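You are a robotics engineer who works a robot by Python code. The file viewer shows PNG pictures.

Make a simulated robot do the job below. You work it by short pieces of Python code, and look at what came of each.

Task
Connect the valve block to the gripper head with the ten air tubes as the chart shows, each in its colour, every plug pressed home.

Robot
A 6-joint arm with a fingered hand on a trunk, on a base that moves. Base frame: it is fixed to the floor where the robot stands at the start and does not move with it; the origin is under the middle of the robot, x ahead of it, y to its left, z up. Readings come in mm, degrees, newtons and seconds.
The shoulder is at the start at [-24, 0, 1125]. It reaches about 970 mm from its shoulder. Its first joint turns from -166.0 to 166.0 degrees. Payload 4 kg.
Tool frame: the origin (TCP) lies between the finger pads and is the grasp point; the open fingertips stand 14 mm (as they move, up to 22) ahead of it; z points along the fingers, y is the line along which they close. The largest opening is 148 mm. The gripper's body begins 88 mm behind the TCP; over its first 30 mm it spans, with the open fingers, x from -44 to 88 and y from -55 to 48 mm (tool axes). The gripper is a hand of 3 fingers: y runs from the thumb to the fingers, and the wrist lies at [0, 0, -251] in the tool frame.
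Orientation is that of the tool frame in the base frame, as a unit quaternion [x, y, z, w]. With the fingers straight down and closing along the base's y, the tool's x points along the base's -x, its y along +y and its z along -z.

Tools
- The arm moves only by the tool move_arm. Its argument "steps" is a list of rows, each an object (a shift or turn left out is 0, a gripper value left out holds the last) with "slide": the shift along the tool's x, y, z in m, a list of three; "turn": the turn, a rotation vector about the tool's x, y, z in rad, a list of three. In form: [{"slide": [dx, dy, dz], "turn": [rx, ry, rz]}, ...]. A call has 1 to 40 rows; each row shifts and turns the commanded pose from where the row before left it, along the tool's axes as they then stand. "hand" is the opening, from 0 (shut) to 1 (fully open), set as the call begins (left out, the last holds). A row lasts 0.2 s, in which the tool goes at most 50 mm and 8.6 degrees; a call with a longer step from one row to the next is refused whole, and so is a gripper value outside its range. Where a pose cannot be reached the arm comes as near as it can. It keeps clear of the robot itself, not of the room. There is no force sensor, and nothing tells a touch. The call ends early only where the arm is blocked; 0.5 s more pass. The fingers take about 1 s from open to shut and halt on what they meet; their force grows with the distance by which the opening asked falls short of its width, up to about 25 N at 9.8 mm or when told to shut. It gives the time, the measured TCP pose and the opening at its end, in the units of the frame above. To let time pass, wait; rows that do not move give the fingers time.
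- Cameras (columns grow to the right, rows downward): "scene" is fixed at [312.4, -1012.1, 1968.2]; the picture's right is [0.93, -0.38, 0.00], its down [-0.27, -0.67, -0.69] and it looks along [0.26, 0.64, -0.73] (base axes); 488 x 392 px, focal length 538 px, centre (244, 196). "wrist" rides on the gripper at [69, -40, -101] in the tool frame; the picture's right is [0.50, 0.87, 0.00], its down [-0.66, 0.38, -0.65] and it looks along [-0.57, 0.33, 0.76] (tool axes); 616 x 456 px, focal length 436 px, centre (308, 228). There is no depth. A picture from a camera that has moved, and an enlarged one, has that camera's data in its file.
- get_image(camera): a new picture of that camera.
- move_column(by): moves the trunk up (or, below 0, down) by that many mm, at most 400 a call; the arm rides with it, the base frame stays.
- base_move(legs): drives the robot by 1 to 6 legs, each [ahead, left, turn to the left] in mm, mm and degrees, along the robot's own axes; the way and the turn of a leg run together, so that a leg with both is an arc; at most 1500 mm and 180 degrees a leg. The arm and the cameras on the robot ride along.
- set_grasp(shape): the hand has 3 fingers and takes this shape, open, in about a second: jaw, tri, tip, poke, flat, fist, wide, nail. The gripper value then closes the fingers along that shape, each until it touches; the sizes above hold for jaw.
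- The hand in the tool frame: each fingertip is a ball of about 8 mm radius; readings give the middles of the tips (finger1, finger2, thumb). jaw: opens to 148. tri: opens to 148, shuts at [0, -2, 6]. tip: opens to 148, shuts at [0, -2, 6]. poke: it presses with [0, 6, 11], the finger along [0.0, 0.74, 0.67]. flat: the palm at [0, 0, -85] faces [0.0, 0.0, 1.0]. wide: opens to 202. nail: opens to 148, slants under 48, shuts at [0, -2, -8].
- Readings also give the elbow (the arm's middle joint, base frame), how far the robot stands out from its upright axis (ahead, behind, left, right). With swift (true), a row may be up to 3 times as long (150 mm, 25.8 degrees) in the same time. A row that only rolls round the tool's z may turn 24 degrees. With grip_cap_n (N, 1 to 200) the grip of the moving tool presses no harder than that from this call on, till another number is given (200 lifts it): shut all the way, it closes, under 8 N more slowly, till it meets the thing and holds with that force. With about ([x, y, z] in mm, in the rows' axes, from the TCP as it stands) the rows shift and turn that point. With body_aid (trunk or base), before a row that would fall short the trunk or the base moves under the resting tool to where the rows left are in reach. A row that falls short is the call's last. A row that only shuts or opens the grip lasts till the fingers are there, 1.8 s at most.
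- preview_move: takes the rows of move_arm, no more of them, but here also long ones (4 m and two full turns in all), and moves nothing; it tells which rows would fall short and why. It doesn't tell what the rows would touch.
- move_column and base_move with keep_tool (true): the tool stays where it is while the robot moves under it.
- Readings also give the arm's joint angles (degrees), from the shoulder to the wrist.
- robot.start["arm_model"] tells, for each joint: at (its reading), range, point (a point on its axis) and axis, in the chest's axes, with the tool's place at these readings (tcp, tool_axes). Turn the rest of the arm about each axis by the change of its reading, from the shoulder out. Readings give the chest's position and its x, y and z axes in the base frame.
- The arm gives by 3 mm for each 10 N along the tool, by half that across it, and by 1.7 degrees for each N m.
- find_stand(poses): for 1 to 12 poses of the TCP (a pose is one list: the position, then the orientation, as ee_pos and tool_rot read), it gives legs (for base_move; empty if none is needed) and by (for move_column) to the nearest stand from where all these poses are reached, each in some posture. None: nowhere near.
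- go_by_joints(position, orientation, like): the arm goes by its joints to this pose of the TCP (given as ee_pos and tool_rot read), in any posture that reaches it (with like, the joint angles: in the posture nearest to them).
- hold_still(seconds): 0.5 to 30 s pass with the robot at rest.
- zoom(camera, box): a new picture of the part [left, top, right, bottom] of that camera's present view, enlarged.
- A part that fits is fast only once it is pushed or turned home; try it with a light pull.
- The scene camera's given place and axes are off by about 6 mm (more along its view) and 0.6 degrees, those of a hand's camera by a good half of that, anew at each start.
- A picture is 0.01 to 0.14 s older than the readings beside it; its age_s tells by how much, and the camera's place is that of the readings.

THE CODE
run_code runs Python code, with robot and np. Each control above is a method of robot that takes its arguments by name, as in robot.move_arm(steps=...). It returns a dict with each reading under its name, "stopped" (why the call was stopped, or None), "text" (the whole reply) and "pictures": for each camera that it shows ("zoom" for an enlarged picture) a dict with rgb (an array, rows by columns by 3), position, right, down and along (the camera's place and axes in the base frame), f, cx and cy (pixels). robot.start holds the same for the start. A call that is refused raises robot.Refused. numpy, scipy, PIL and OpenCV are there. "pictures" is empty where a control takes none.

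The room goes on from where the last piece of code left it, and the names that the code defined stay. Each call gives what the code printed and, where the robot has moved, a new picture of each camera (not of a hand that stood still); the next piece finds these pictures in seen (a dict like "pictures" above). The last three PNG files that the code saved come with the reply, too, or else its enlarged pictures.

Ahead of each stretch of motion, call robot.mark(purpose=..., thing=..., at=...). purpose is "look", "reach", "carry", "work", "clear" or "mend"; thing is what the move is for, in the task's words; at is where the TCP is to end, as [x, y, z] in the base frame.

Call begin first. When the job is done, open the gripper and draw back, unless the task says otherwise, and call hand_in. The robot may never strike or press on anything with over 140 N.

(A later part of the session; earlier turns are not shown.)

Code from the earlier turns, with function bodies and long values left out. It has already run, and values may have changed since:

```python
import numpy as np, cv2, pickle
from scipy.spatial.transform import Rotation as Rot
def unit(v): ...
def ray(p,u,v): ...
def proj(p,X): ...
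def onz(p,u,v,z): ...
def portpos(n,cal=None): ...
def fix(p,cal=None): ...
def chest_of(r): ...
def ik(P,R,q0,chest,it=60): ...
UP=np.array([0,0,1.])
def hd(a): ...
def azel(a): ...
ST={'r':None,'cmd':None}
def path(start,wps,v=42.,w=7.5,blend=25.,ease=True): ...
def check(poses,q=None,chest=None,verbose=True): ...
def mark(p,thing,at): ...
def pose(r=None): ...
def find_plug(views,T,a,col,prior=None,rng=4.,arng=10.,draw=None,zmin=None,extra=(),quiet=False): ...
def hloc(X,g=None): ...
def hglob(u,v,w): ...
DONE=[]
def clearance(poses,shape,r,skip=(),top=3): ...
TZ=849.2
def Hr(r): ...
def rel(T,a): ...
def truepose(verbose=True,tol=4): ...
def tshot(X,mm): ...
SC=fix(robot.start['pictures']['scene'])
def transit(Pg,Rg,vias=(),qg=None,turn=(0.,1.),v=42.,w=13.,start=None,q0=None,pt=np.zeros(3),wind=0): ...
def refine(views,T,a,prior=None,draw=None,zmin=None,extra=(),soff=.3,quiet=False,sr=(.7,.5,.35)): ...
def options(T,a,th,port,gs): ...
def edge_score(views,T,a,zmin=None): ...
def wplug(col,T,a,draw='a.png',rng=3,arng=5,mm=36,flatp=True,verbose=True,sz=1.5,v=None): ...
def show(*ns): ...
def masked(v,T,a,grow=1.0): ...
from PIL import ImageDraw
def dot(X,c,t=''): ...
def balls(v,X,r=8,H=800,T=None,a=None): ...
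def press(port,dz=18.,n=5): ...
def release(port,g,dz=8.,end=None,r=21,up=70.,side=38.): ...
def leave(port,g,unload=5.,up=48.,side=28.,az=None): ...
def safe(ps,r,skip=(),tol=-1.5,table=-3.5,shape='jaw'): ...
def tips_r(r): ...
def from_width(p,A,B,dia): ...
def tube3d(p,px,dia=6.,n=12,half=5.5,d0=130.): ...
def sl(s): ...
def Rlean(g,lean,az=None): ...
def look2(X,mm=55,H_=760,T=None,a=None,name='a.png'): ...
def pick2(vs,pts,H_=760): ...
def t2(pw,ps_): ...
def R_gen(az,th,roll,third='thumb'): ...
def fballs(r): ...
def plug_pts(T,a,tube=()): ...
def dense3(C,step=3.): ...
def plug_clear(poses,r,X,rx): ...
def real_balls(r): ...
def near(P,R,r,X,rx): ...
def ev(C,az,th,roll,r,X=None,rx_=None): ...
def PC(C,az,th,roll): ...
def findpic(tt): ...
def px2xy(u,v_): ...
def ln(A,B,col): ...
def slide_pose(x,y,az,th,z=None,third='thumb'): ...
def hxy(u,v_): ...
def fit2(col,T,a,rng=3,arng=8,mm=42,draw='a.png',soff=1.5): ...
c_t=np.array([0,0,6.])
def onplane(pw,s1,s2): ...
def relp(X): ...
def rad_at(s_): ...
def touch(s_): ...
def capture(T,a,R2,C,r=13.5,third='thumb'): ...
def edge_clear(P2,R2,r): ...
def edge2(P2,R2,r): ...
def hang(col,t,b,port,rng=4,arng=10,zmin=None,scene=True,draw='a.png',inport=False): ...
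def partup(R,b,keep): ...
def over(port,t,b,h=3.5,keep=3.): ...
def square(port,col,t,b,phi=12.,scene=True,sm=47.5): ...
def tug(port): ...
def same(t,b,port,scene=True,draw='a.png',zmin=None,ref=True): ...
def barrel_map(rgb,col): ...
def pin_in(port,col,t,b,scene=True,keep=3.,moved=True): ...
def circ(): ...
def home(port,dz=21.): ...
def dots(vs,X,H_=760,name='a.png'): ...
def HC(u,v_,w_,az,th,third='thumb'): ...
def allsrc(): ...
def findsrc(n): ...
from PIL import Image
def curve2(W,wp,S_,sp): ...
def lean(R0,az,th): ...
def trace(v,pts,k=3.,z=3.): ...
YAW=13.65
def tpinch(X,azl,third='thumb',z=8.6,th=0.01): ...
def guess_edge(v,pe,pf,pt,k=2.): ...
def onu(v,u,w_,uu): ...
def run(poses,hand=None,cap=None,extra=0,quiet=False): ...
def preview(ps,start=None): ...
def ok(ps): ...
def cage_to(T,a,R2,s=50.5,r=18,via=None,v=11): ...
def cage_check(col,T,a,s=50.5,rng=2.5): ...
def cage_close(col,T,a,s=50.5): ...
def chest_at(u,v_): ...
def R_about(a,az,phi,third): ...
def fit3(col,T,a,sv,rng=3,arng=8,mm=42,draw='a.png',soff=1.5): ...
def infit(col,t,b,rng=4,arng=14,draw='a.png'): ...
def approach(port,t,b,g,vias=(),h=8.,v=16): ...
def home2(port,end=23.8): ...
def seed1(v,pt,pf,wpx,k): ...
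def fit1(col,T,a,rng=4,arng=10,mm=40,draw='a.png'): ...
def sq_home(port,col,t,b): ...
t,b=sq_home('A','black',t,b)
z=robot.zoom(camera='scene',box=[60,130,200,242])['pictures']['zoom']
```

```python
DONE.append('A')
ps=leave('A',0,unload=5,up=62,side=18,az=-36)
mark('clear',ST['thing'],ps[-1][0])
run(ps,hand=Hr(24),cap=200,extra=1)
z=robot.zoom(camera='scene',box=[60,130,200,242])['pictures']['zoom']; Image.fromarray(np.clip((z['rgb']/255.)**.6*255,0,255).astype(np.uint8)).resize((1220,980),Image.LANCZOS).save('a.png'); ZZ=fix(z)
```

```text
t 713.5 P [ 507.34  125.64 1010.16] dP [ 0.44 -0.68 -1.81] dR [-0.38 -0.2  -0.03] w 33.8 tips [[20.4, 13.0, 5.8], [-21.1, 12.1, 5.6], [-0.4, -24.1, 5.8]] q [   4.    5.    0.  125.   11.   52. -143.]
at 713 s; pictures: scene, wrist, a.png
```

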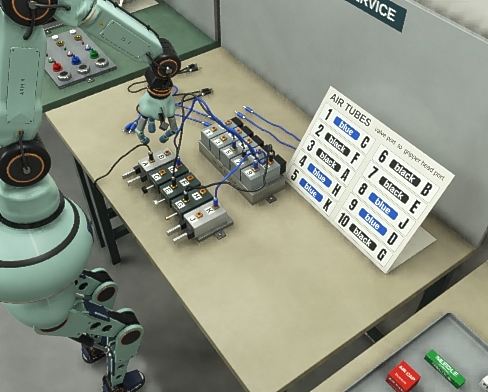

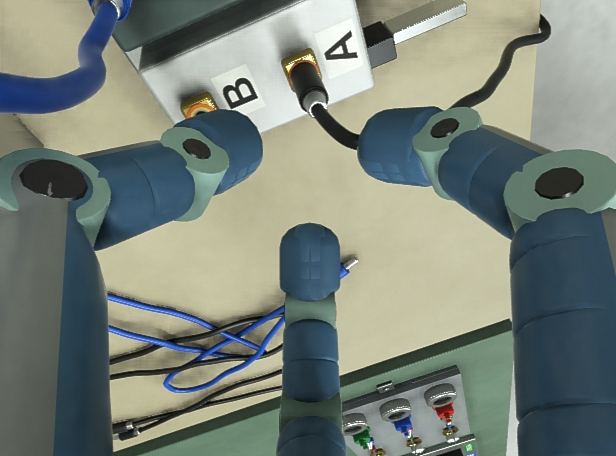

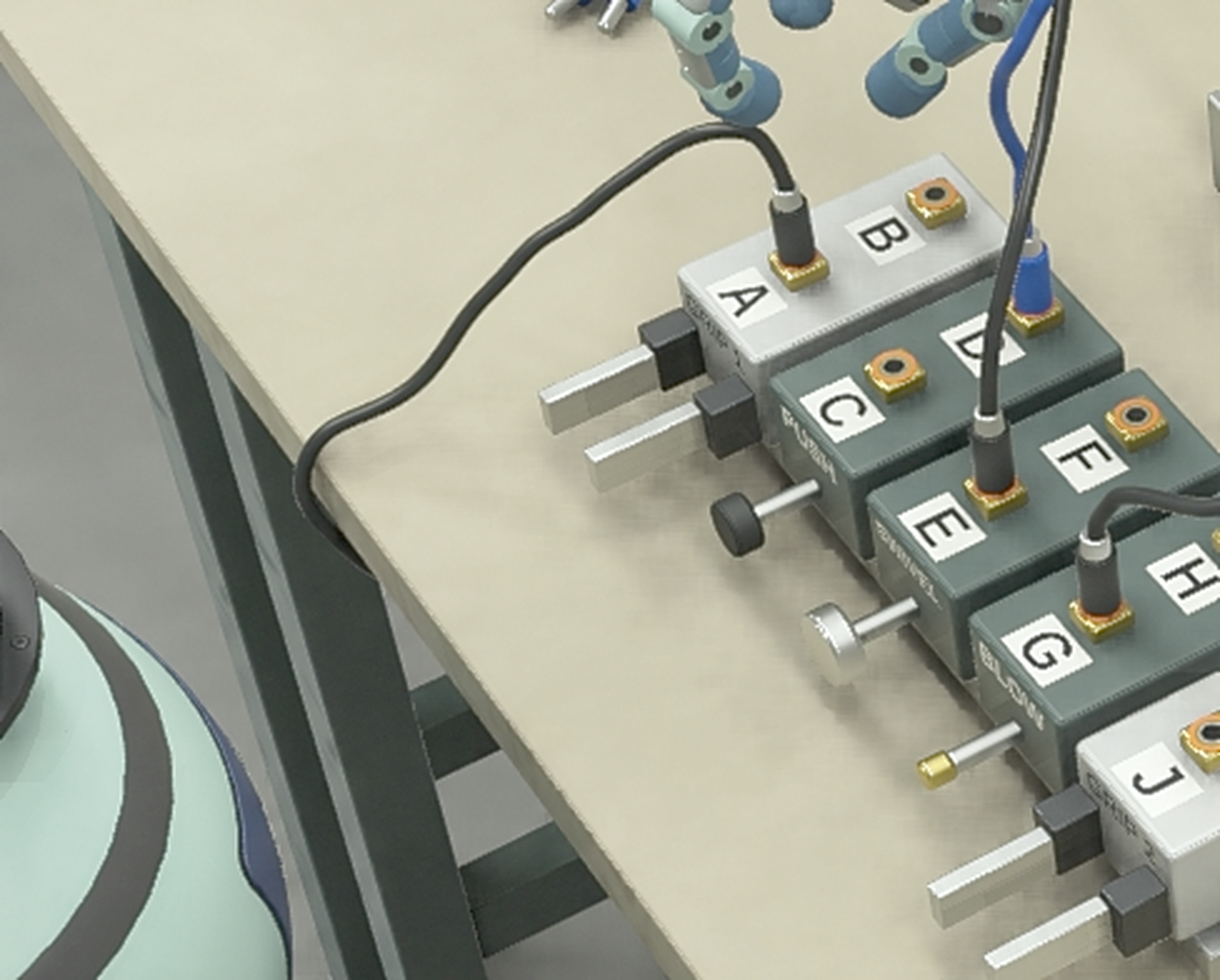

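```python
E=onz(ZZ,306/2.5,470/2.5,TZ+0); print(hloc(E),[hloc(onu(ZZ,u/2.5,w_/2.5,uu)).round() for u,w_,uu in ((300,490,-185),(335,535,-178),(372,575,-165))])
P,R=pose(); ST['cmd']=(P,R); ch=chest_of(ST['r'])
Fg=hglob(-115,205,-225); ag=unit(-UP+hd(YAW)*.25)
for third in ('f1','thumb'):
  for az in (140,120):
    Rg=R_about(ag,az+YAW,34,third); C=Fg+hd(az+YAW)*60
    try:
        ps=transit(C-Rg@c_t,Rg,vias=[hglob(-80,230,190),hglob(-215,340,110),hglob(-245,345,-40),hglob(-215,300,-175)],pt=c_t,v=44,w=15,turn=(0.,.9))
        ps+=[(Fg+hd(az+YAW)*30-Rg@c_t,Rg),(Fg-Rg@c_t,Rg)]
        print(third,az,len(ps),clearance(ps,'jaw',24,top=1),clearance(ps[-1:],'jaw',20,top=1),preview(ps[:40]).split('\n')[0][-230:])
    except RuntimeError as e: print(third,az,e)
```

```text
[-183.5   196.78    0.  ] [array([-185.,  206.,  -16.]), array([-178.,  205.,  -42.]), array([-165.,  222.,  -85.])]
roll 53.0 fails 4.6 [ -88.  -11.    0.  125. -104.   36. -143.] [  4.  83.   0. 147.  11.  53. 114.]
roll -307.0 fails 75.9 [ -88.  -11.    0.  125. -104.   36. -172.] [   4.   83.    0.  147.   11.   53. -143.]
f1 140 no way
transit rows 21 roll 76.0 end [-65.  78.   0. 120. -91.  46. 110.] min [ -83.   -9.    0.  120.  -91.   35. -143.] max [  4.  78.   0. 144.  11.  52. 110.] step 23.0
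f1 120 23 [('table', (-10.5, 'wrist', 22))] [('table', (-10.5, 'wrist', 0))] 15, 16, 17, 18, 19, 20, 21 (row 9: the arm would meet the robot's body; short by 5.0 mm and 1.0 degrees; another posture of the arm reaches the last pose; with body_aid the robot looks for a place from which the rows are in reach)
roll 173.0 fails 61.7 [ -88.  -11.    0.  125. -104.   36. -143.] [  4.  83.   0. 147.  11.  53. 172.]
roll -187.0 fails 4.6 [ -88.  -11.    0.  125. -104.   36. -149.] [   4.   83.    0.  147.   11.   53. -107.]
thumb 140 no way
transit rows 21 roll -164.0 end [ -65.   78.    0.  120.  -91.   46. -130.] min [ -83.   -9.    0.  120.  -91.   35. -145.] max [   4.   78.    0.  144.   11.   52. -113.] step 12.0
thumb 120 23 [('table', (-10.5, 'wrist', 22))] [('table', (-10.5, 'wrist', 0))] 17, 18, 19, 20, 21, 22, 23 (row 9: the arm would meet the robot's body; short by 4.0 mm and 1.0 degrees; another posture of the arm reaches the last pose; with body_aid the robot looks for a place from which the rows are in reach)
at 713 s; pictures: scene, wrist
```

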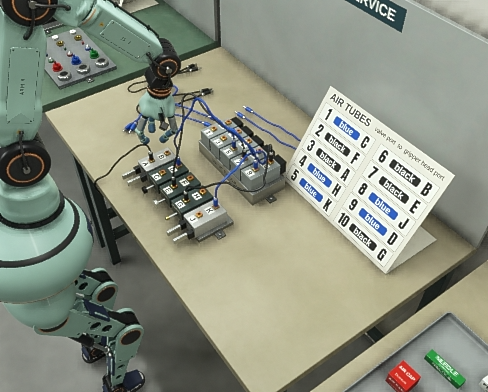

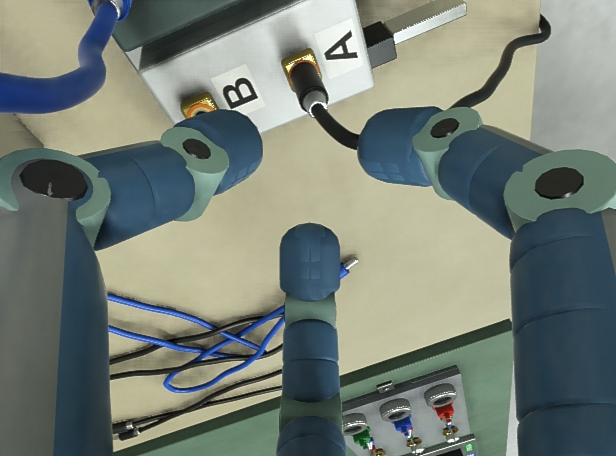

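```python
Rm=R_about(-UP,108+YAW,30,'thumb'); Cm=hglob(-248,335,-120)
Rg=R_about(ag,132+YAW,36,'thumb'); Cg=Fg+hd(132+YAW)*75
ps=transit(Cm-Rm@c_t,Rm,vias=[hglob(-70,240,175),hglob(-185,345,95),hglob(-243,352,0)],pt=c_t,v=44,w=13,turn=(0.,.85))
ps2=transit(Cg-Rg@c_t,Rg,vias=[hglob(-225,310,-190)],pt=c_t,v=36,w=8,start=ps[-1],q0=ST['qend'])
pp=ps[:-1]+ps2
print(check(pp)[1][:,:2].round().tolist()); safe(pp,24); ok(pp)
print(clearance([(Fg-Rg@c_t,Rg)],'jaw',20,top=1),preview(pp+[(Fg+hd(132+YAW)*35-Rg@c_t,Rg),(Fg-Rg@c_t,Rg)]))
```

```text
transit rows 20 roll -156.0 end [ -76.   56.    0.  125.  -45.   32. -166.] min [ -77.   -2.    0.  125.  -45.   32. -172.] max [   4.   56.    0.  136.   11.   52. -143.] step 8.0
transit rows 7 roll -13.0 end [ -73.   82.    0.  120.  -92.   49. -132.] min [ -78.   56.    0.  120.  -92.   32. -166.] max [ -73.   82.    0.  125.  -45.   49. -132.] step 10.0
rows 26 ik err 0.74 end [ -73.   82.    0.  120.  -92.   49. -132.] min [ -78.   -2.    0.  120.  -92.   32. -172.] max [   4.   82.    0.  136.   11.   52. -132.] step 10.0
[[4.0, 5.0], [3.0, 5.0], [1.0, 3.0], [-4.0, 1.0], [-11.0, -1.0], [-19.0, -2.0], [-28.0, -2.0], [-36.0, -1.0], [-44.0, 1.0], [-51.0, 4.0], [-58.0, 9.0], [-64.0, 14.0], [-69.0, 20.0], [-73.0, 26.0], [-75.0, 32.0], [-77.0, 39.0], [-77.0, 45.0], [-77.0, 50.0], [-76.0, 53.0], [-76.0, 55.0], [-76.0, 57.0], [-77.0, 62.0], [-78.0, 68.0], [-77.0, 72.0], [-76.0, 76.0], [-74.0, 80.0], [-73.0, 82.0]]
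[('table', (2.6, 'cam', 16)), ('plugA', (47.2, 'th0', 2)), ('plugD', (52.2, 'th0', 0)), ('fitA', (79.9, 'th0', 1))]
[('table', (18.1, 'wrist', 0))] every row is in reach
fingertips at the last pose, as now bent (base frame): [[404.0, 205.0, 636.0], [381.0, 170.0, 629.0], [375.0, 206.0, 607.0]]
at 713 s; pictures: scene, wrist
```

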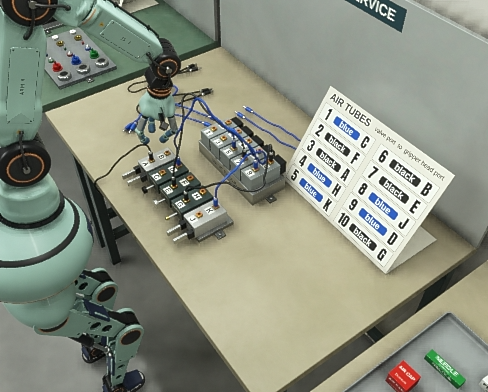

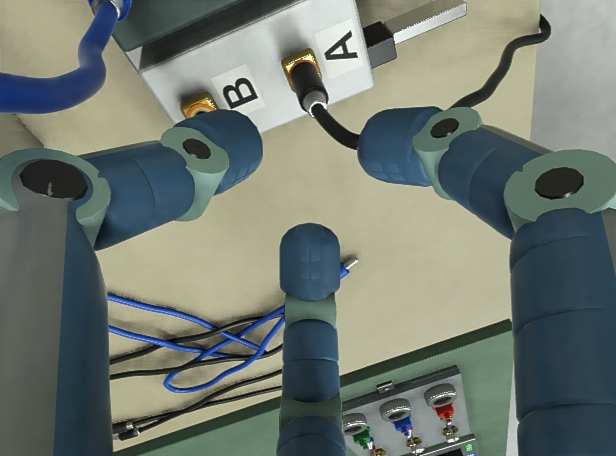

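```python
Rm=R_about(-UP,108+YAW,30,'f1'); Cm=hglob(-246,340,-120)
Rg=R_about(ag,132+YAW,36,'f1'); Cg=Fg+hd(132+YAW)*75
ps=transit(Cm-Rm@c_t,Rm,vias=[hglob(-70,240,175),hglob(-185,350,95),hglob(-241,357,0)],pt=c_t,v=44,w=13,turn=(0.,.85))
ps2=transit(Cg-Rg@c_t,Rg,vias=[hglob(-225,312,-190)],pt=c_t,v=36,w=8,start=ps[-1],q0=ST['qend'])
pp=ps[:-1]+ps2
safe(pp,24); ok(pp)
print(clearance([(Fg-Rg@c_t,Rg)],'jaw',20,top=1),preview(pp+[(Fg+hd(132+YAW)*35-Rg@c_t,Rg),(Fg-Rg@c_t,Rg)]))
print([hloc(p[0]+p[1]@[80,-46,-113]).round().tolist() for p in pp[14::2]])
```

```text
transit rows 17 roll 84.0 end [-76.  56.   0. 124. -44.  33.  73.] min [ -77.   -2.    0.  124.  -44.   33. -143.] max [  4.  56.   0. 135.  11.  52.  73.] step 21.0
transit rows 7 roll -13.0 end [-73.  82.   0. 120. -92.  49. 108.] min [-78.  56.   0. 120. -92.  33.  73.] max [-73.  82.   0. 124. -44.  49. 108.] step 10.0
[('table', (10.8, 'f22', 13)), ('plugA', (46.3, 'th0', 1)), ('plugD', (53.4, 'th0', 0)), ('fitA', (80.1, 'th0', 1))]
[('table', (18.1, 'wrist', 0))] every row is in reach
fingertips at the last pose, as now bent (base frame): [[374.0, 206.0, 608.0], [404.0, 205.0, 637.0], [381.0, 171.0, 629.0]]
[[-352.0, 413.0, -17.0], [-353.0, 404.0, -52.0], [-351.0, 369.0, -115.0], [-329.0, 322.0, -163.0], [-309.0, 289.0, -190.0]]
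at 713 s; pictures: scene, wrist
```

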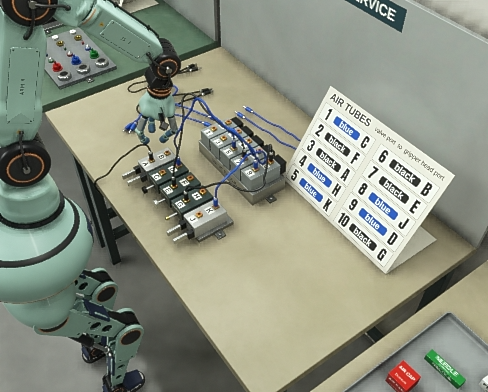

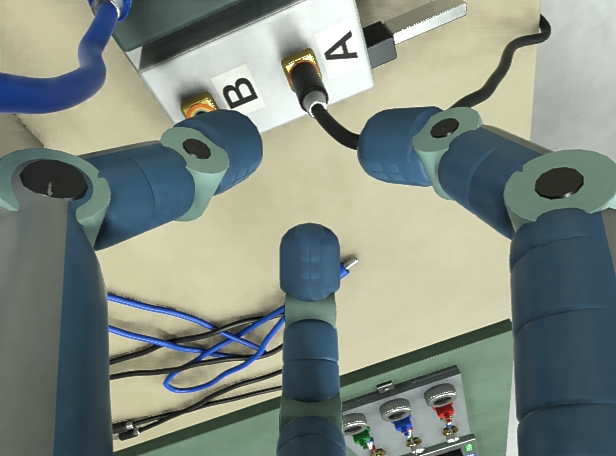

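```python
mark('reach',ST['thing'],Fg)
run(ps[:-1]+ps2[:3],hand=Hr(23),extra=1)
truepose(verbose=False); W=ST['cam']
im=Image.fromarray(np.clip((W['rgb']/255.)**.7*255,0,255).astype(np.uint8)).resize((1232,912),Image.LANCZOS); d=ImageDraw.Draw(im); u,w_=proj(W,Fg)*2; d.ellipse([u-4,w_-4,u+4,w_+4],fill=(255,0,0)); im.save('a.png')
```

```text
t 717.7 P [251.37 277.6  676.21] dP [ 0.57  3.02 -0.41] dR [ 0.28 -0.24  0.02] w 29.2 tips [[19.9, 11.1, 5.8], [-20.1, 11.4, 6.0], [0.0, -22.9, 5.5]] q [-78.  68.   0. 122. -66.  36.  93.]
at 718 s; pictures: scene, wrist, a.png
```

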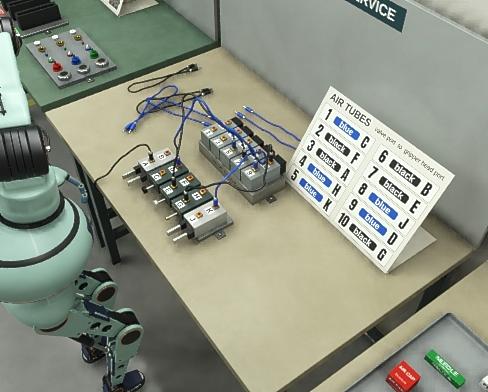

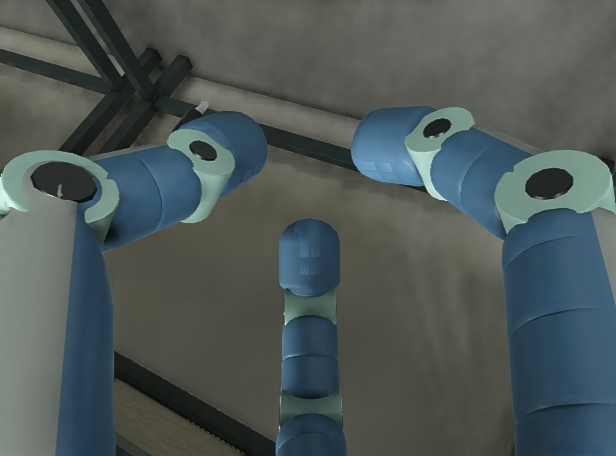

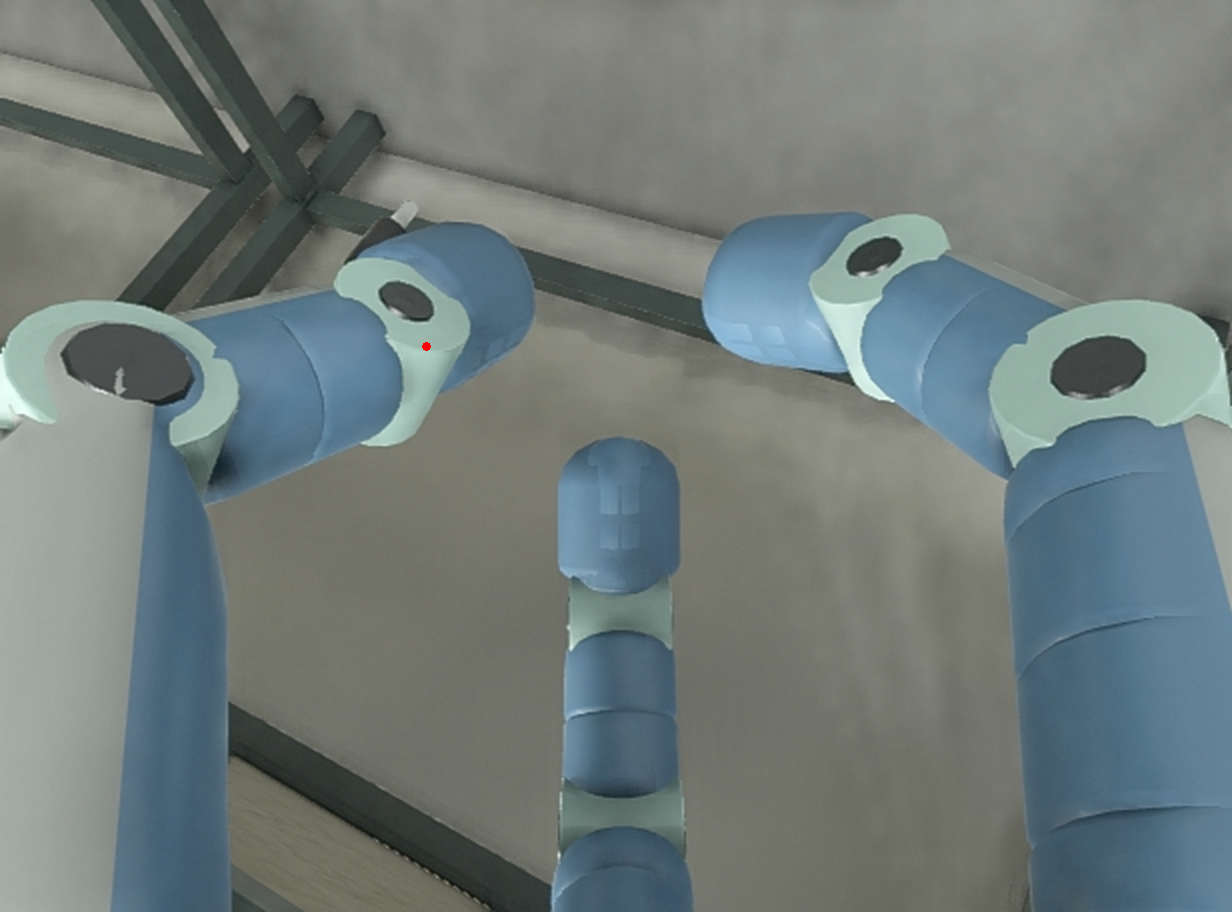

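```python
d=unit(ray(W,203,106))
for D in (250,280,310,340): print(D,hloc(W['position']+d*D).round())
print('cam',hloc(W['position']).round())
for px in ((115,353),(275,440),(115,378),(240,455),(115,432)):
    print(px,[hloc(onz(W,*px,TZ+z_)).round() for z_ in (-30,-60,-90)],azel(ray(W,*px)))
v=tshot(W['position']+d*290,35); Image.fromarray(v['rgb']).resize((1232,912),Image.LANCZOS).save('a.png'); V1=v; print(v['f'])
```

```text
250 [-170.  216. -234.]
280 [-150.  198. -248.]
310 [-131.  180. -262.]
340 [-111.  161. -276.]
cam [-333.  366. -119.]
(115, 353) [array([1042., -570.,  -30.]), array([ 576., -253.,  -60.]), array([111.,  64., -90.])] (-20.6, 3.0)
(275, 440) [array([1234.,   11.,  -30.]), array([704., 131., -60.]), array([173., 251., -90.])] (0.9, 3.2)
(115, 378) [array([ 462., -144.,  -30.]), array([193.,  28., -60.]), array([-76., 201., -90.])] (-19.0, 5.4)
(240, 455) [array([439., 149., -30.]), array([178., 223., -60.]), array([-84., 296., -90.])] (-2.0, 6.3)
(115, 432) [array([101., 121., -30.]), array([-46., 204., -60.]), array([-193.,  287.,  -90.])] (-15.8, 10.1)
2551.0
at 718 s; pictures: a.png
```

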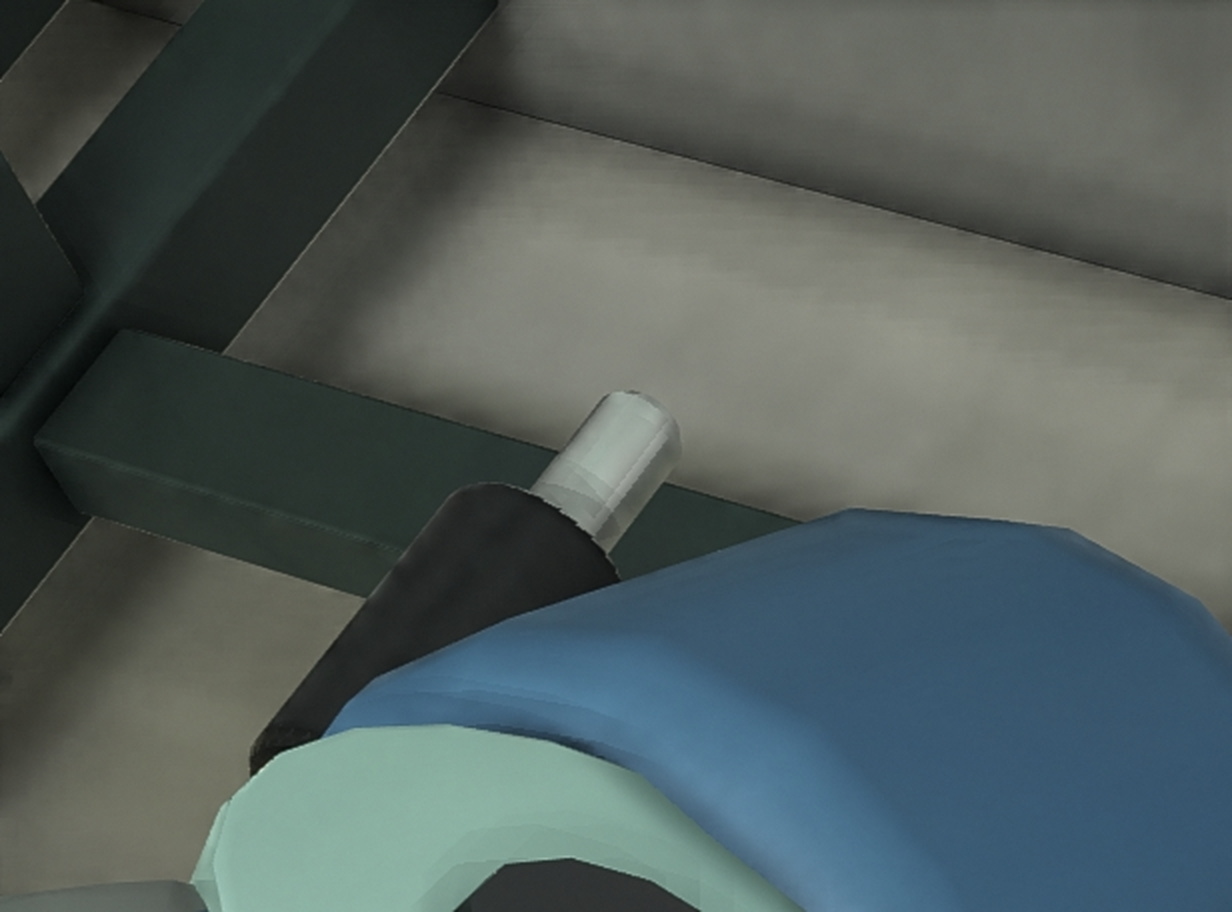

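```python
T=W['position']+unit(ray(V1,640/2,420/2))*335; Bq=W['position']+unit(ray(V1,330/2,800/2))*314; a=unit(T-Bq); print(hloc(T),azel(a),np.linalg.norm(T-Bq))
T,a=find_plug([V1],T,a,'black',rng=8,arng=14); T,a=refine([V1],T,a,draw='b.png'); print(hloc(T-a*50),azel(a))
P,R=pose(); ST['cmd']=(P,R)
a0=unit(-UP+hd(YAW-20)*.22); Cq=T-a0*50
Rg=R_about(a0,132+YAW,35,'f1'); Cg=Cq+hd(132+YAW)*55
ps=transit(Cg-Rg@c_t,Rg,vias=[(Cg+circ())/2-UP*8],pt=c_t,v=30,w=7)
safe(ps,24); print(clearance([(Cq-Rg@c_t,Rg)],'jaw',20,top=1),preview(ps+[(Cq+hd(132+YAW)*25-Rg@c_t,Rg),(Cq-Rg@c_t,Rg)])); print(hloc(Cq-Rg@c_t+Rg@[80,-46,-113]))
for nm,px,vv in (('Rknee',(128,325),-14),('Lknee',(103,283),226)):
    dd=ray(SC,*px); o=np.array(SC['position']); l0,l1=hloc(o),hloc(o+dd); print(nm,hloc(o+dd*(vv-l0[1])/(l1[1]-l0[1])).round())
```

```text
[-115.39  165.23 -275.68] (-18.4, -79.5) 36.00216720064625
plug [404.39 148.94 568.48] (-24.4, -78.9) scores [9.53 9.53 9.49] spread [0.18 0.02] off [0. 0.]
refined [402.95 149.7  569.38] (-25.2, -79.0) n 94 inl 84 med 0.039 off [0. 0.] sd [2.43 1.4  1.39]
[-116.77  166.26 -230.73] (-25.2, -79.0)
transit rows 7 roll -11.0 end [ -65.   84.    0.  124. -100.   51.  111.] min [ -78.   68.    0.  122. -100.   36.   93.] max [-65.  84.   0. 124. -66.  51. 111.] step 7.0
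[('table', (50.2, 'palm', 0)), ('bar', (181.1, 'palm', 6)), ('plate', (188.3, 'palm', 6)), ('mod', (196.3, 'palm', 6))]
[('table', (14.5, 'wrist', 0))] every row is in reach
fingertips at the last pose, as now bent (base frame): [[379.0, 160.0, 603.0], [408.0, 160.0, 629.0], [386.0, 128.0, 625.0]]
[-261.01  194.9  -189.95]
Rknee [-259.  -14. -431.]
Lknee [-246.  226. -493.]
at 718 s; pictures: scene, wrist, b.png
```

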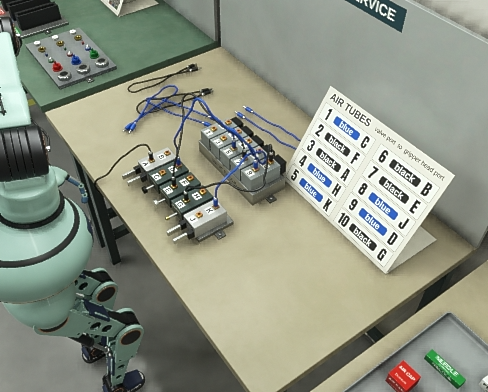

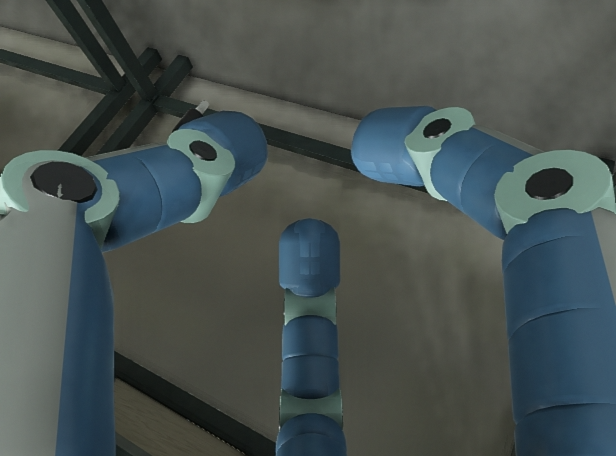

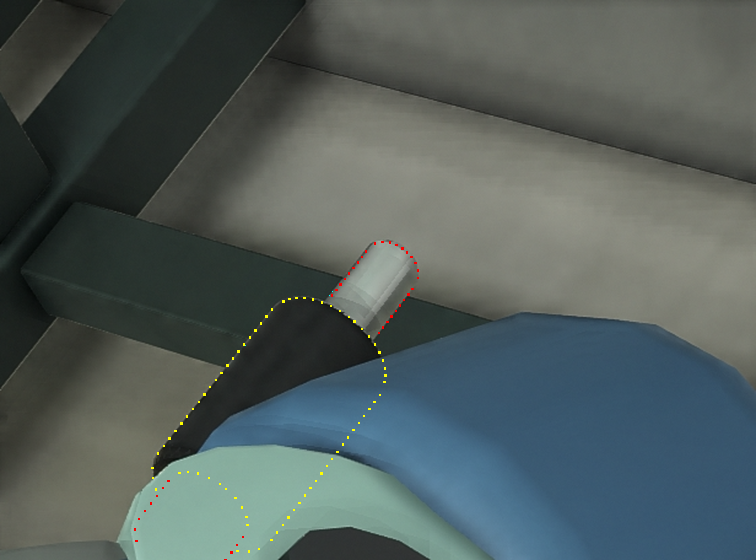

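```python
run(ok(ps),extra=1)
truepose(verbose=False); T,a=fit3('black',T,a,V1,rng=7,arng=10); rel(T,a); V2=ST['vs'][0]
```

```text
t 719.5 P [343.27 180.76 623.45] dP [ 0.21 -3.25  1.08] dR [ 0.13  0.18 -0.04] w 29.2 tips [[19.9, 11.1, 5.8], [-20.1, 11.4, 6.0], [0.0, -22.9, 5.5]] q [ -65.   84.    0.  125. -100.   51.  111.]
refined [409.06 145.64 564.47] (-21.5, -81.2) n 207 inl 172 med 0.045 off [0.21 0.97] sd [0.55 0.1  0.26]
tip H [-104.4  154.9 -284.7] (-21.5, -81.2) s50 [-110.6  159.3 -235.3]
f1: s 51.2 lat 12.9 up -78.2 z -246.0 | f2: s 73.2 lat 24.7 up -47.0 z -219.5 | th: s 70.8 lat -13.8 up -56.8 z -223.5 r [22.8 23.1 22.9] tz [5.8 6.  5.5]
at 720 s; pictures: scene, wrist, a.png
```

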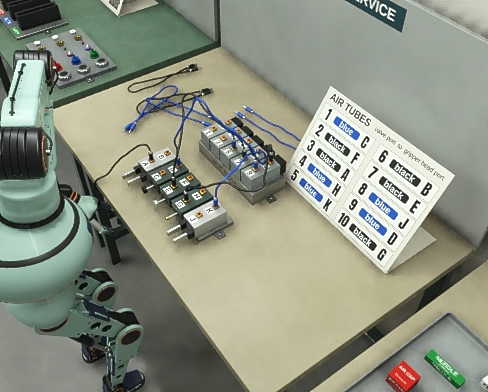

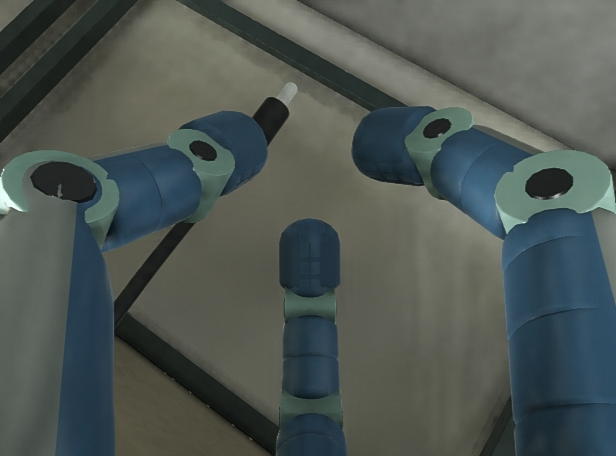

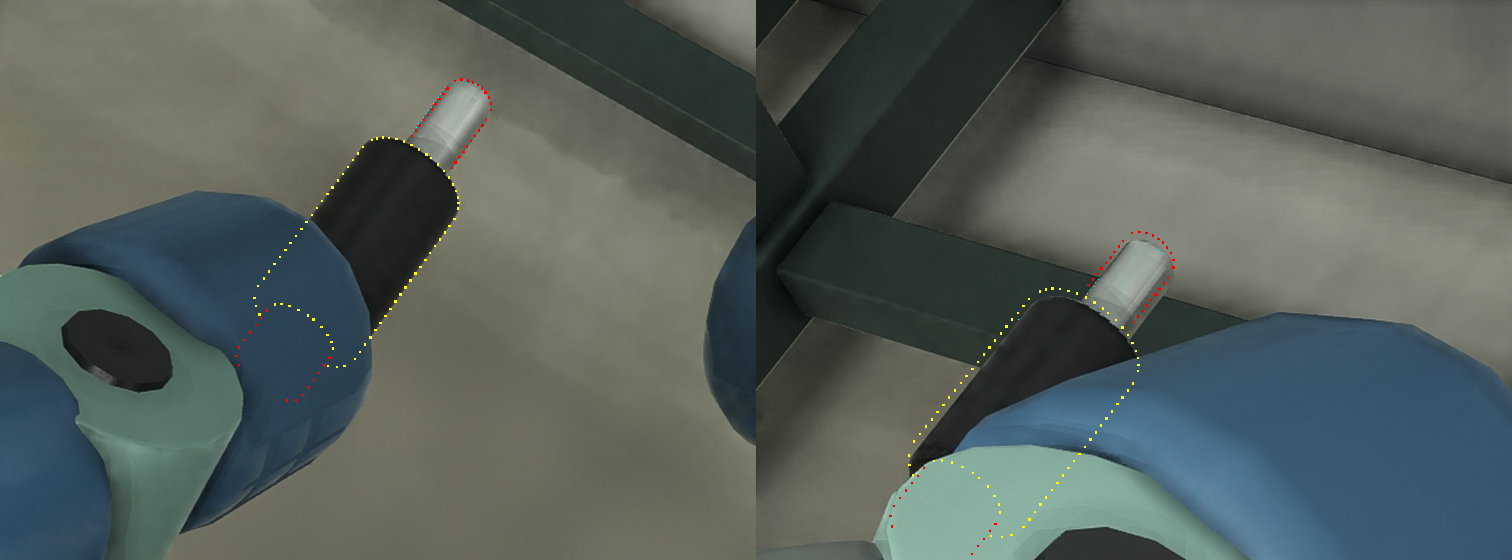

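```python
R2=R_about(a,137+YAW,36,'f1'); print(azel(R2[:,2]))
cage_to(T,a,R2,s=49.5,r=20,v=14)
truepose(verbose=False); T1,a1=fit1('black',T,a,rng=6,arng=8,draw='b.png')
T,a=fit3('black',T,a,V2,rng=3,arng=6); rel(T,a)
for TT,aa in ((T1,a1),(T,a)):
    P,R=pose(); d=circ()-(TT-aa*49.5); print('centre off: along',(d@aa).round(1),'tool xy',(R.T@(d-aa*(d@aa))).round(1))
```

```text
(-28.1, -45.3)
transit rows 7 roll -7.0 end [ -49.   84.    0.  127. -116.   59.  105.] min [ -65.   84.    0.  125. -116.   51.  105.] max [ -49.   84.    0.  127. -100.   59.  111.] step 3.0
[(44.3, 'f20'), (34.8, 'f20'), (25.3, 'f20'), (16.8, 'f20'), (10.7, 'f20'), (5.6, 'f10'), (1.7, 'f10')]
[('table', (3.7, 'wrist', 6)), ('bar', (132.4, 'wrist', 6)), ('plate', (142.1, 'palm', 6)), ('mod', (148.1, 'palm', 6))]
t 721.2 P [393.36 153.72 619.84] dP [-4.95  3.32  2.18] dR [-0.09 -0.3   0.31] w 22.9 tips [[16.8, 10.4, 6.0], [-17.2, 9.3, 6.4], [-1.0, -19.5, 5.8]] q [ -50.   84.    0.  127. -115.   58.  105.]
refined [406.2  147.07 567.24] (-18.1, -79.9) n 139 inl 100 med 0.044 off [0. 0.] sd [0.45 0.02 0.27]
tip H [-106.8  157.  -282. ] (-18.1, -79.9) s50 [-114.3  161.6 -232.7]
f1: s 38.0 lat 5.2 up -17.2 z -247.6 | f2: s 54.7 lat 16.4 up 10.2 z -226.3 | th: s 55.8 lat -16.0 up 3.8 z -226.3 r [19.8 19.6 19.5] tz [6.  6.4 5.8]
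refined [407.63 147.14 565.96] (-19.6, -81.1) n 249 inl 188 med 0.055 off [-0.53 -1.33] sd [0.39 0.02 0.24]
tip H [-105.4  156.7 -283.2] (-19.6, -81.1) s50 [-111.9  160.9 -233.8]
f1: s 39.1 lat 4.0 up -19.3 z -247.6 | f2: s 56.5 lat 15.8 up 7.5 z -226.3 | th: s 57.3 lat -16.7 up 2.0 z -226.3 r [19.8 19.6 19.5] tz [6.  6.4 5.8]
centre off: along 0.1 tool xy [ 0.4  1.9 -1. ]
centre off: along -1.3 tool xy [ 2.4  1.7 -2.2]
at 721 s; pictures: scene, wrist, b.png, a.png
```

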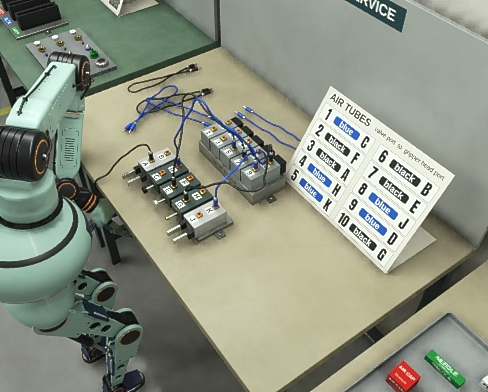

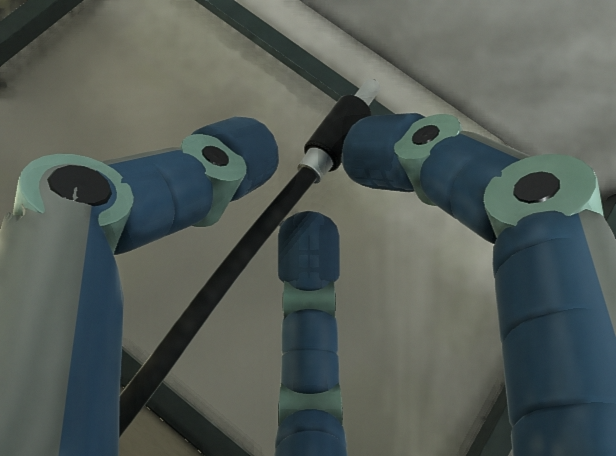

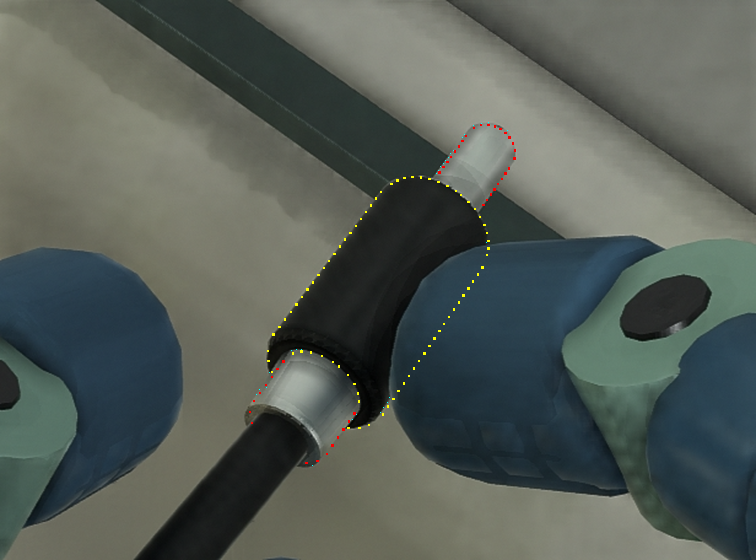

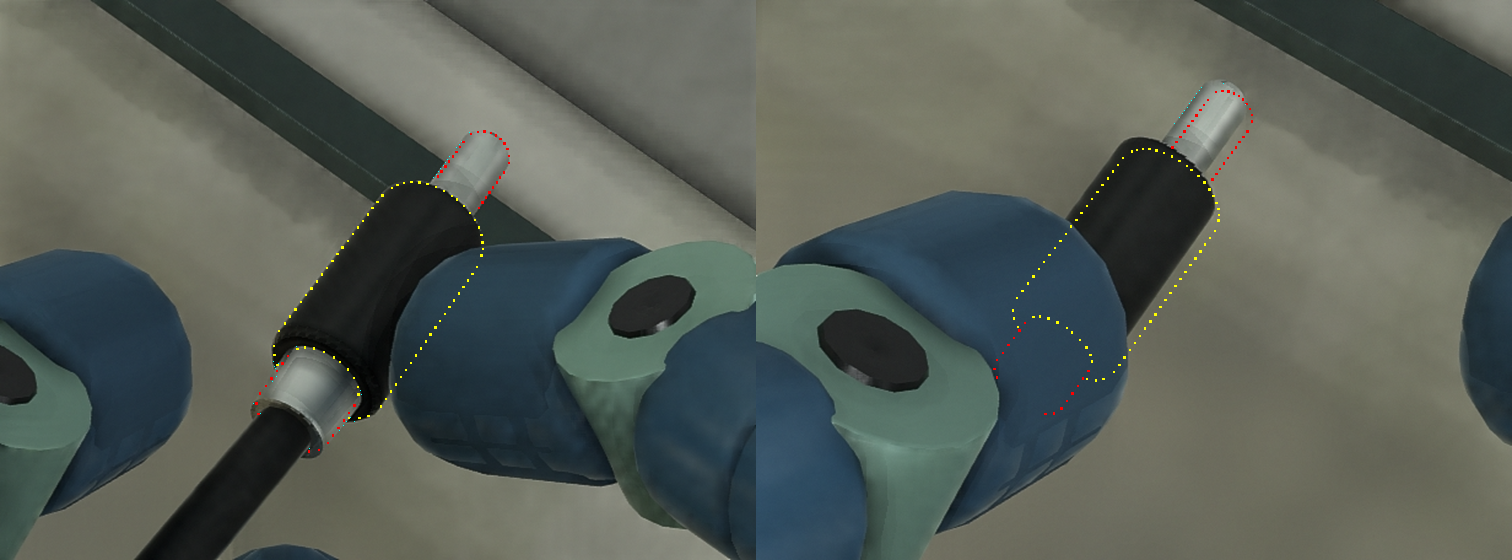

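```python
z=robot.zoom(camera='scene',box=[55,140,135,204])['pictures']['zoom']; Image.fromarray(np.clip((z['rgb']/255.)**.7*255,0,255).astype(np.uint8)).resize((976,784),Image.LANCZOS).save('a.png')
print(ST['r']['text']); P,R=pose(); print(hloc(P+R@[0,0,-251]),hloc(ST['r']['elbow']))
```

```text
time: 721.2
ee_pos: [393.7, 153.9, 620.1]
tool_rot: [-0.003, 0.924, -0.18, 0.338]
grip_width: 22.9
shape: jaw
fingertips: [[16.8, 10.4, 6.0], [-17.2, 9.3, 6.4], [-1.0, -19.5, 5.8]]
joint angles: [-50.1, 83.9, 0.0, 126.7, -114.9, 58.3, 104.6]
elbow: [343.4, 373.0, 1099.2]
joints allow a turn about the tool's z of: [60.0, -270.0]
trunk travel left (down, up): [-277.0, 39.0]
robot x, y, heading: [199.7, 46.2, 13.4]
stands out: [295.0, 278.0, 374.0, 260.0]
chest position: [142.4, 31.4, 1131.5]
chest axes: [[0.9659, 0.2262, -0.126], [-0.2282, 0.9736, -0.0014], [0.1224, 0.0301, 0.992]]
[-250.91  283.9   -51.95] [-114.52  391.34  250.  ]
at 721 s; pictures: a.png
```

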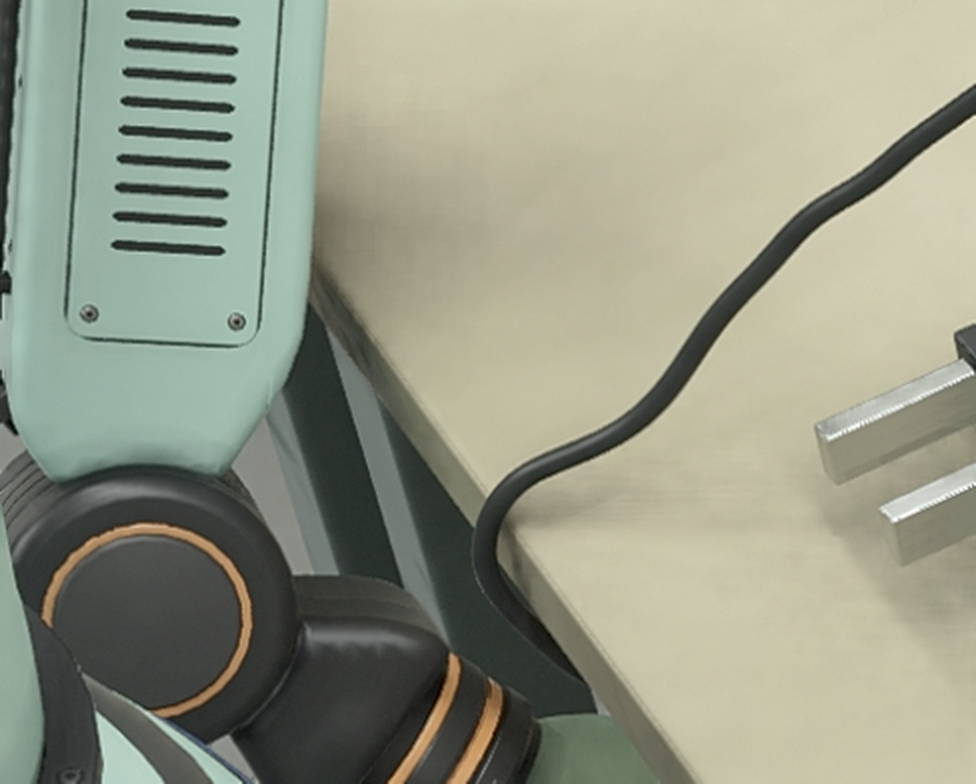

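```python
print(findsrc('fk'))
AM=robot.start['arm_model']
def joints_xyz(q,ch):
    Rm_=np.eye(3); tr=np.zeros(3); out=[]
    for i in range(7):
        p=np.array(AM['point'][i]); ax=np.array(AM['axis'][i]); out.append(Rm_@p+tr)
        if np.linalg.norm(ax)<.5: continue
        Q=Rot.from_rotvec(unit(ax)*np.radians(q[i]-AM['at'][i])).as_matrix(); tr=Rm_@(p-Q@p)+tr; Rm_=Rm_@Q
    return np.array([ch[0]+ch[1]@o for o in out])
def forearm(q,ch):
    J=hloc(joints_xyz(q,ch)); X=J[3]+np.linspace(0,1,40)[:,None]*(J[5]-J[3])
    return (np.hypot(np.maximum(-177.5-X[:,0],0),np.maximum(np.maximum(X[:,2],-30-X[:,2]),0))).min()
qn=np.array(ST['r']['joint angles']); print(hloc(joints_xyz(qn,chest_of(ST['r']))).round(),forearm(qn,chest_of(ST['r'])))
Cc_=(T1-a1*49.5+T-a*49.5)/2
for az,ph in ((137,36),(143,36),(147,36),(150,35)):
    R3=R_about(a,az+YAW,ph,'f1'); q,e=ik(Cc_-R3@c_t,R3,qn,ch); print(az,round(e,1),q.round(),forearm(q,ch).round(1),hloc(Cc_-R3@c_t+R3@[80,-46,-113]).round(),preview([(Cc_-R3@c_t,R3)])[:40])
```

```text
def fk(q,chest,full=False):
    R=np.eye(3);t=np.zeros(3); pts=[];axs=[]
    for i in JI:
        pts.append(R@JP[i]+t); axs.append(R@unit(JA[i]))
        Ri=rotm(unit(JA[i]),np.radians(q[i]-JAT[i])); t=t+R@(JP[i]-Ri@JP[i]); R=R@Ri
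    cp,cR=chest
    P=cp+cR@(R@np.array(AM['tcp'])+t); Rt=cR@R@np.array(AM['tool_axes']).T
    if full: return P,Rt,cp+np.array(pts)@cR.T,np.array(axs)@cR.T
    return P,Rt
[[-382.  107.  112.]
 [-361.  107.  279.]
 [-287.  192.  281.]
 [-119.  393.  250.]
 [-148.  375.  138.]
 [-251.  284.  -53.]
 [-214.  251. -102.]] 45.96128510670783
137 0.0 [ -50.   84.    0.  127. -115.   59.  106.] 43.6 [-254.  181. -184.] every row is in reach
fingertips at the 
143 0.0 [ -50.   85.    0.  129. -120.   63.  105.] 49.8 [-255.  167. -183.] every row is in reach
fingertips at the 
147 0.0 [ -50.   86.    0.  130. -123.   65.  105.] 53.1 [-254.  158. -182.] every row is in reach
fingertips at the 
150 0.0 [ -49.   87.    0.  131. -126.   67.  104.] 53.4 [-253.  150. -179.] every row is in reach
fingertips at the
at 721 s; pictures: scene, wrist
```

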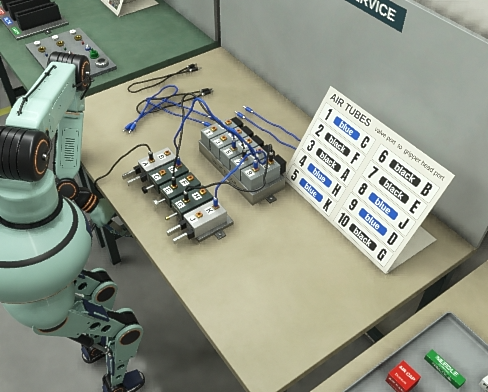

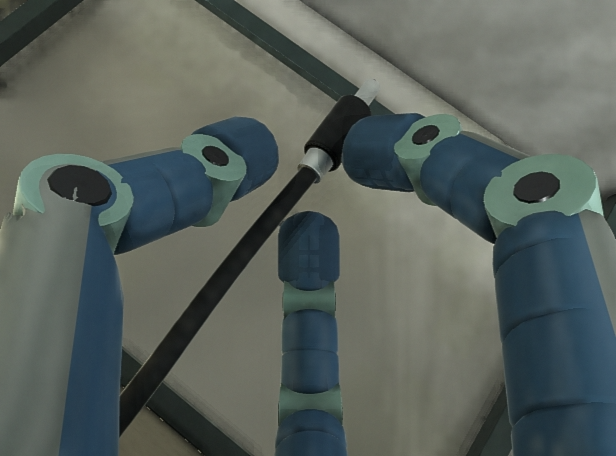

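```python
_safe0=safe
def safe(ps,r,**k):
    _safe0(ps,r,**k); Q=check(ps,q=k.get('q'),verbose=False)[1]; f=[forearm(q,ch) for q in Q[1:]]
    if min(f)<50: raise RuntimeError('forearm %s'%np.round(f))
    return ps
R3=R_about(a,147+YAW,36,'f1'); Pc,Rc=ST['cmd']
ps=path(ST['cmd'],[(Cc_-R3@c_t,R3)],v=10,w=3)
mark('mend',ST['thing'],ps[-1][0]); run(ps,extra=1); print(ST['r']['chest position'])
truepose(verbose=False); T,a=fit1('black',T,a,rng=5,arng=8)
P,R=pose(); d=circ()-(T-a*49.5); print('centre off: along',(d@a).round(1),'tool xy',(R.T@(d-a*(d@a))).round(1))
```

```text
t 722.5 P [393.74 152.67 619.45] dP [-1.46  1.53 -0.22] dR [-0.28  0.3   0.12] w 22.9 tips [[16.8, 10.4, 6.0], [-17.2, 9.3, 6.4], [-1.0, -19.5, 5.8]] q [ -50.   86.    0.  129. -122.   65.  104.]
[147.2, 31.2, 1131.2]
refined [405.97 147.51 567.38] (-17.4, -80.1) n 127 inl 99 med 0.054 off [0. 0.] sd [0.48 0.09 0.31]
tip H [-106.9  157.5 -281.8] (-17.4, -80.1) s50 [-114.3  161.9 -232.6]
f1: s 37.4 lat 2.1 up -16.8 z -247.9 | f2: s 54.0 lat 17.6 up 8.5 z -227.2 | th: s 55.1 lat -15.5 up 7.5 z -226.3 r [19.8 19.6 19.5] tz [6.  6.4 5.8]
centre off: along 0.9 tool xy [-0.2  1.3 -0.3]
at 723 s; pictures: scene, wrist, a.png
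```

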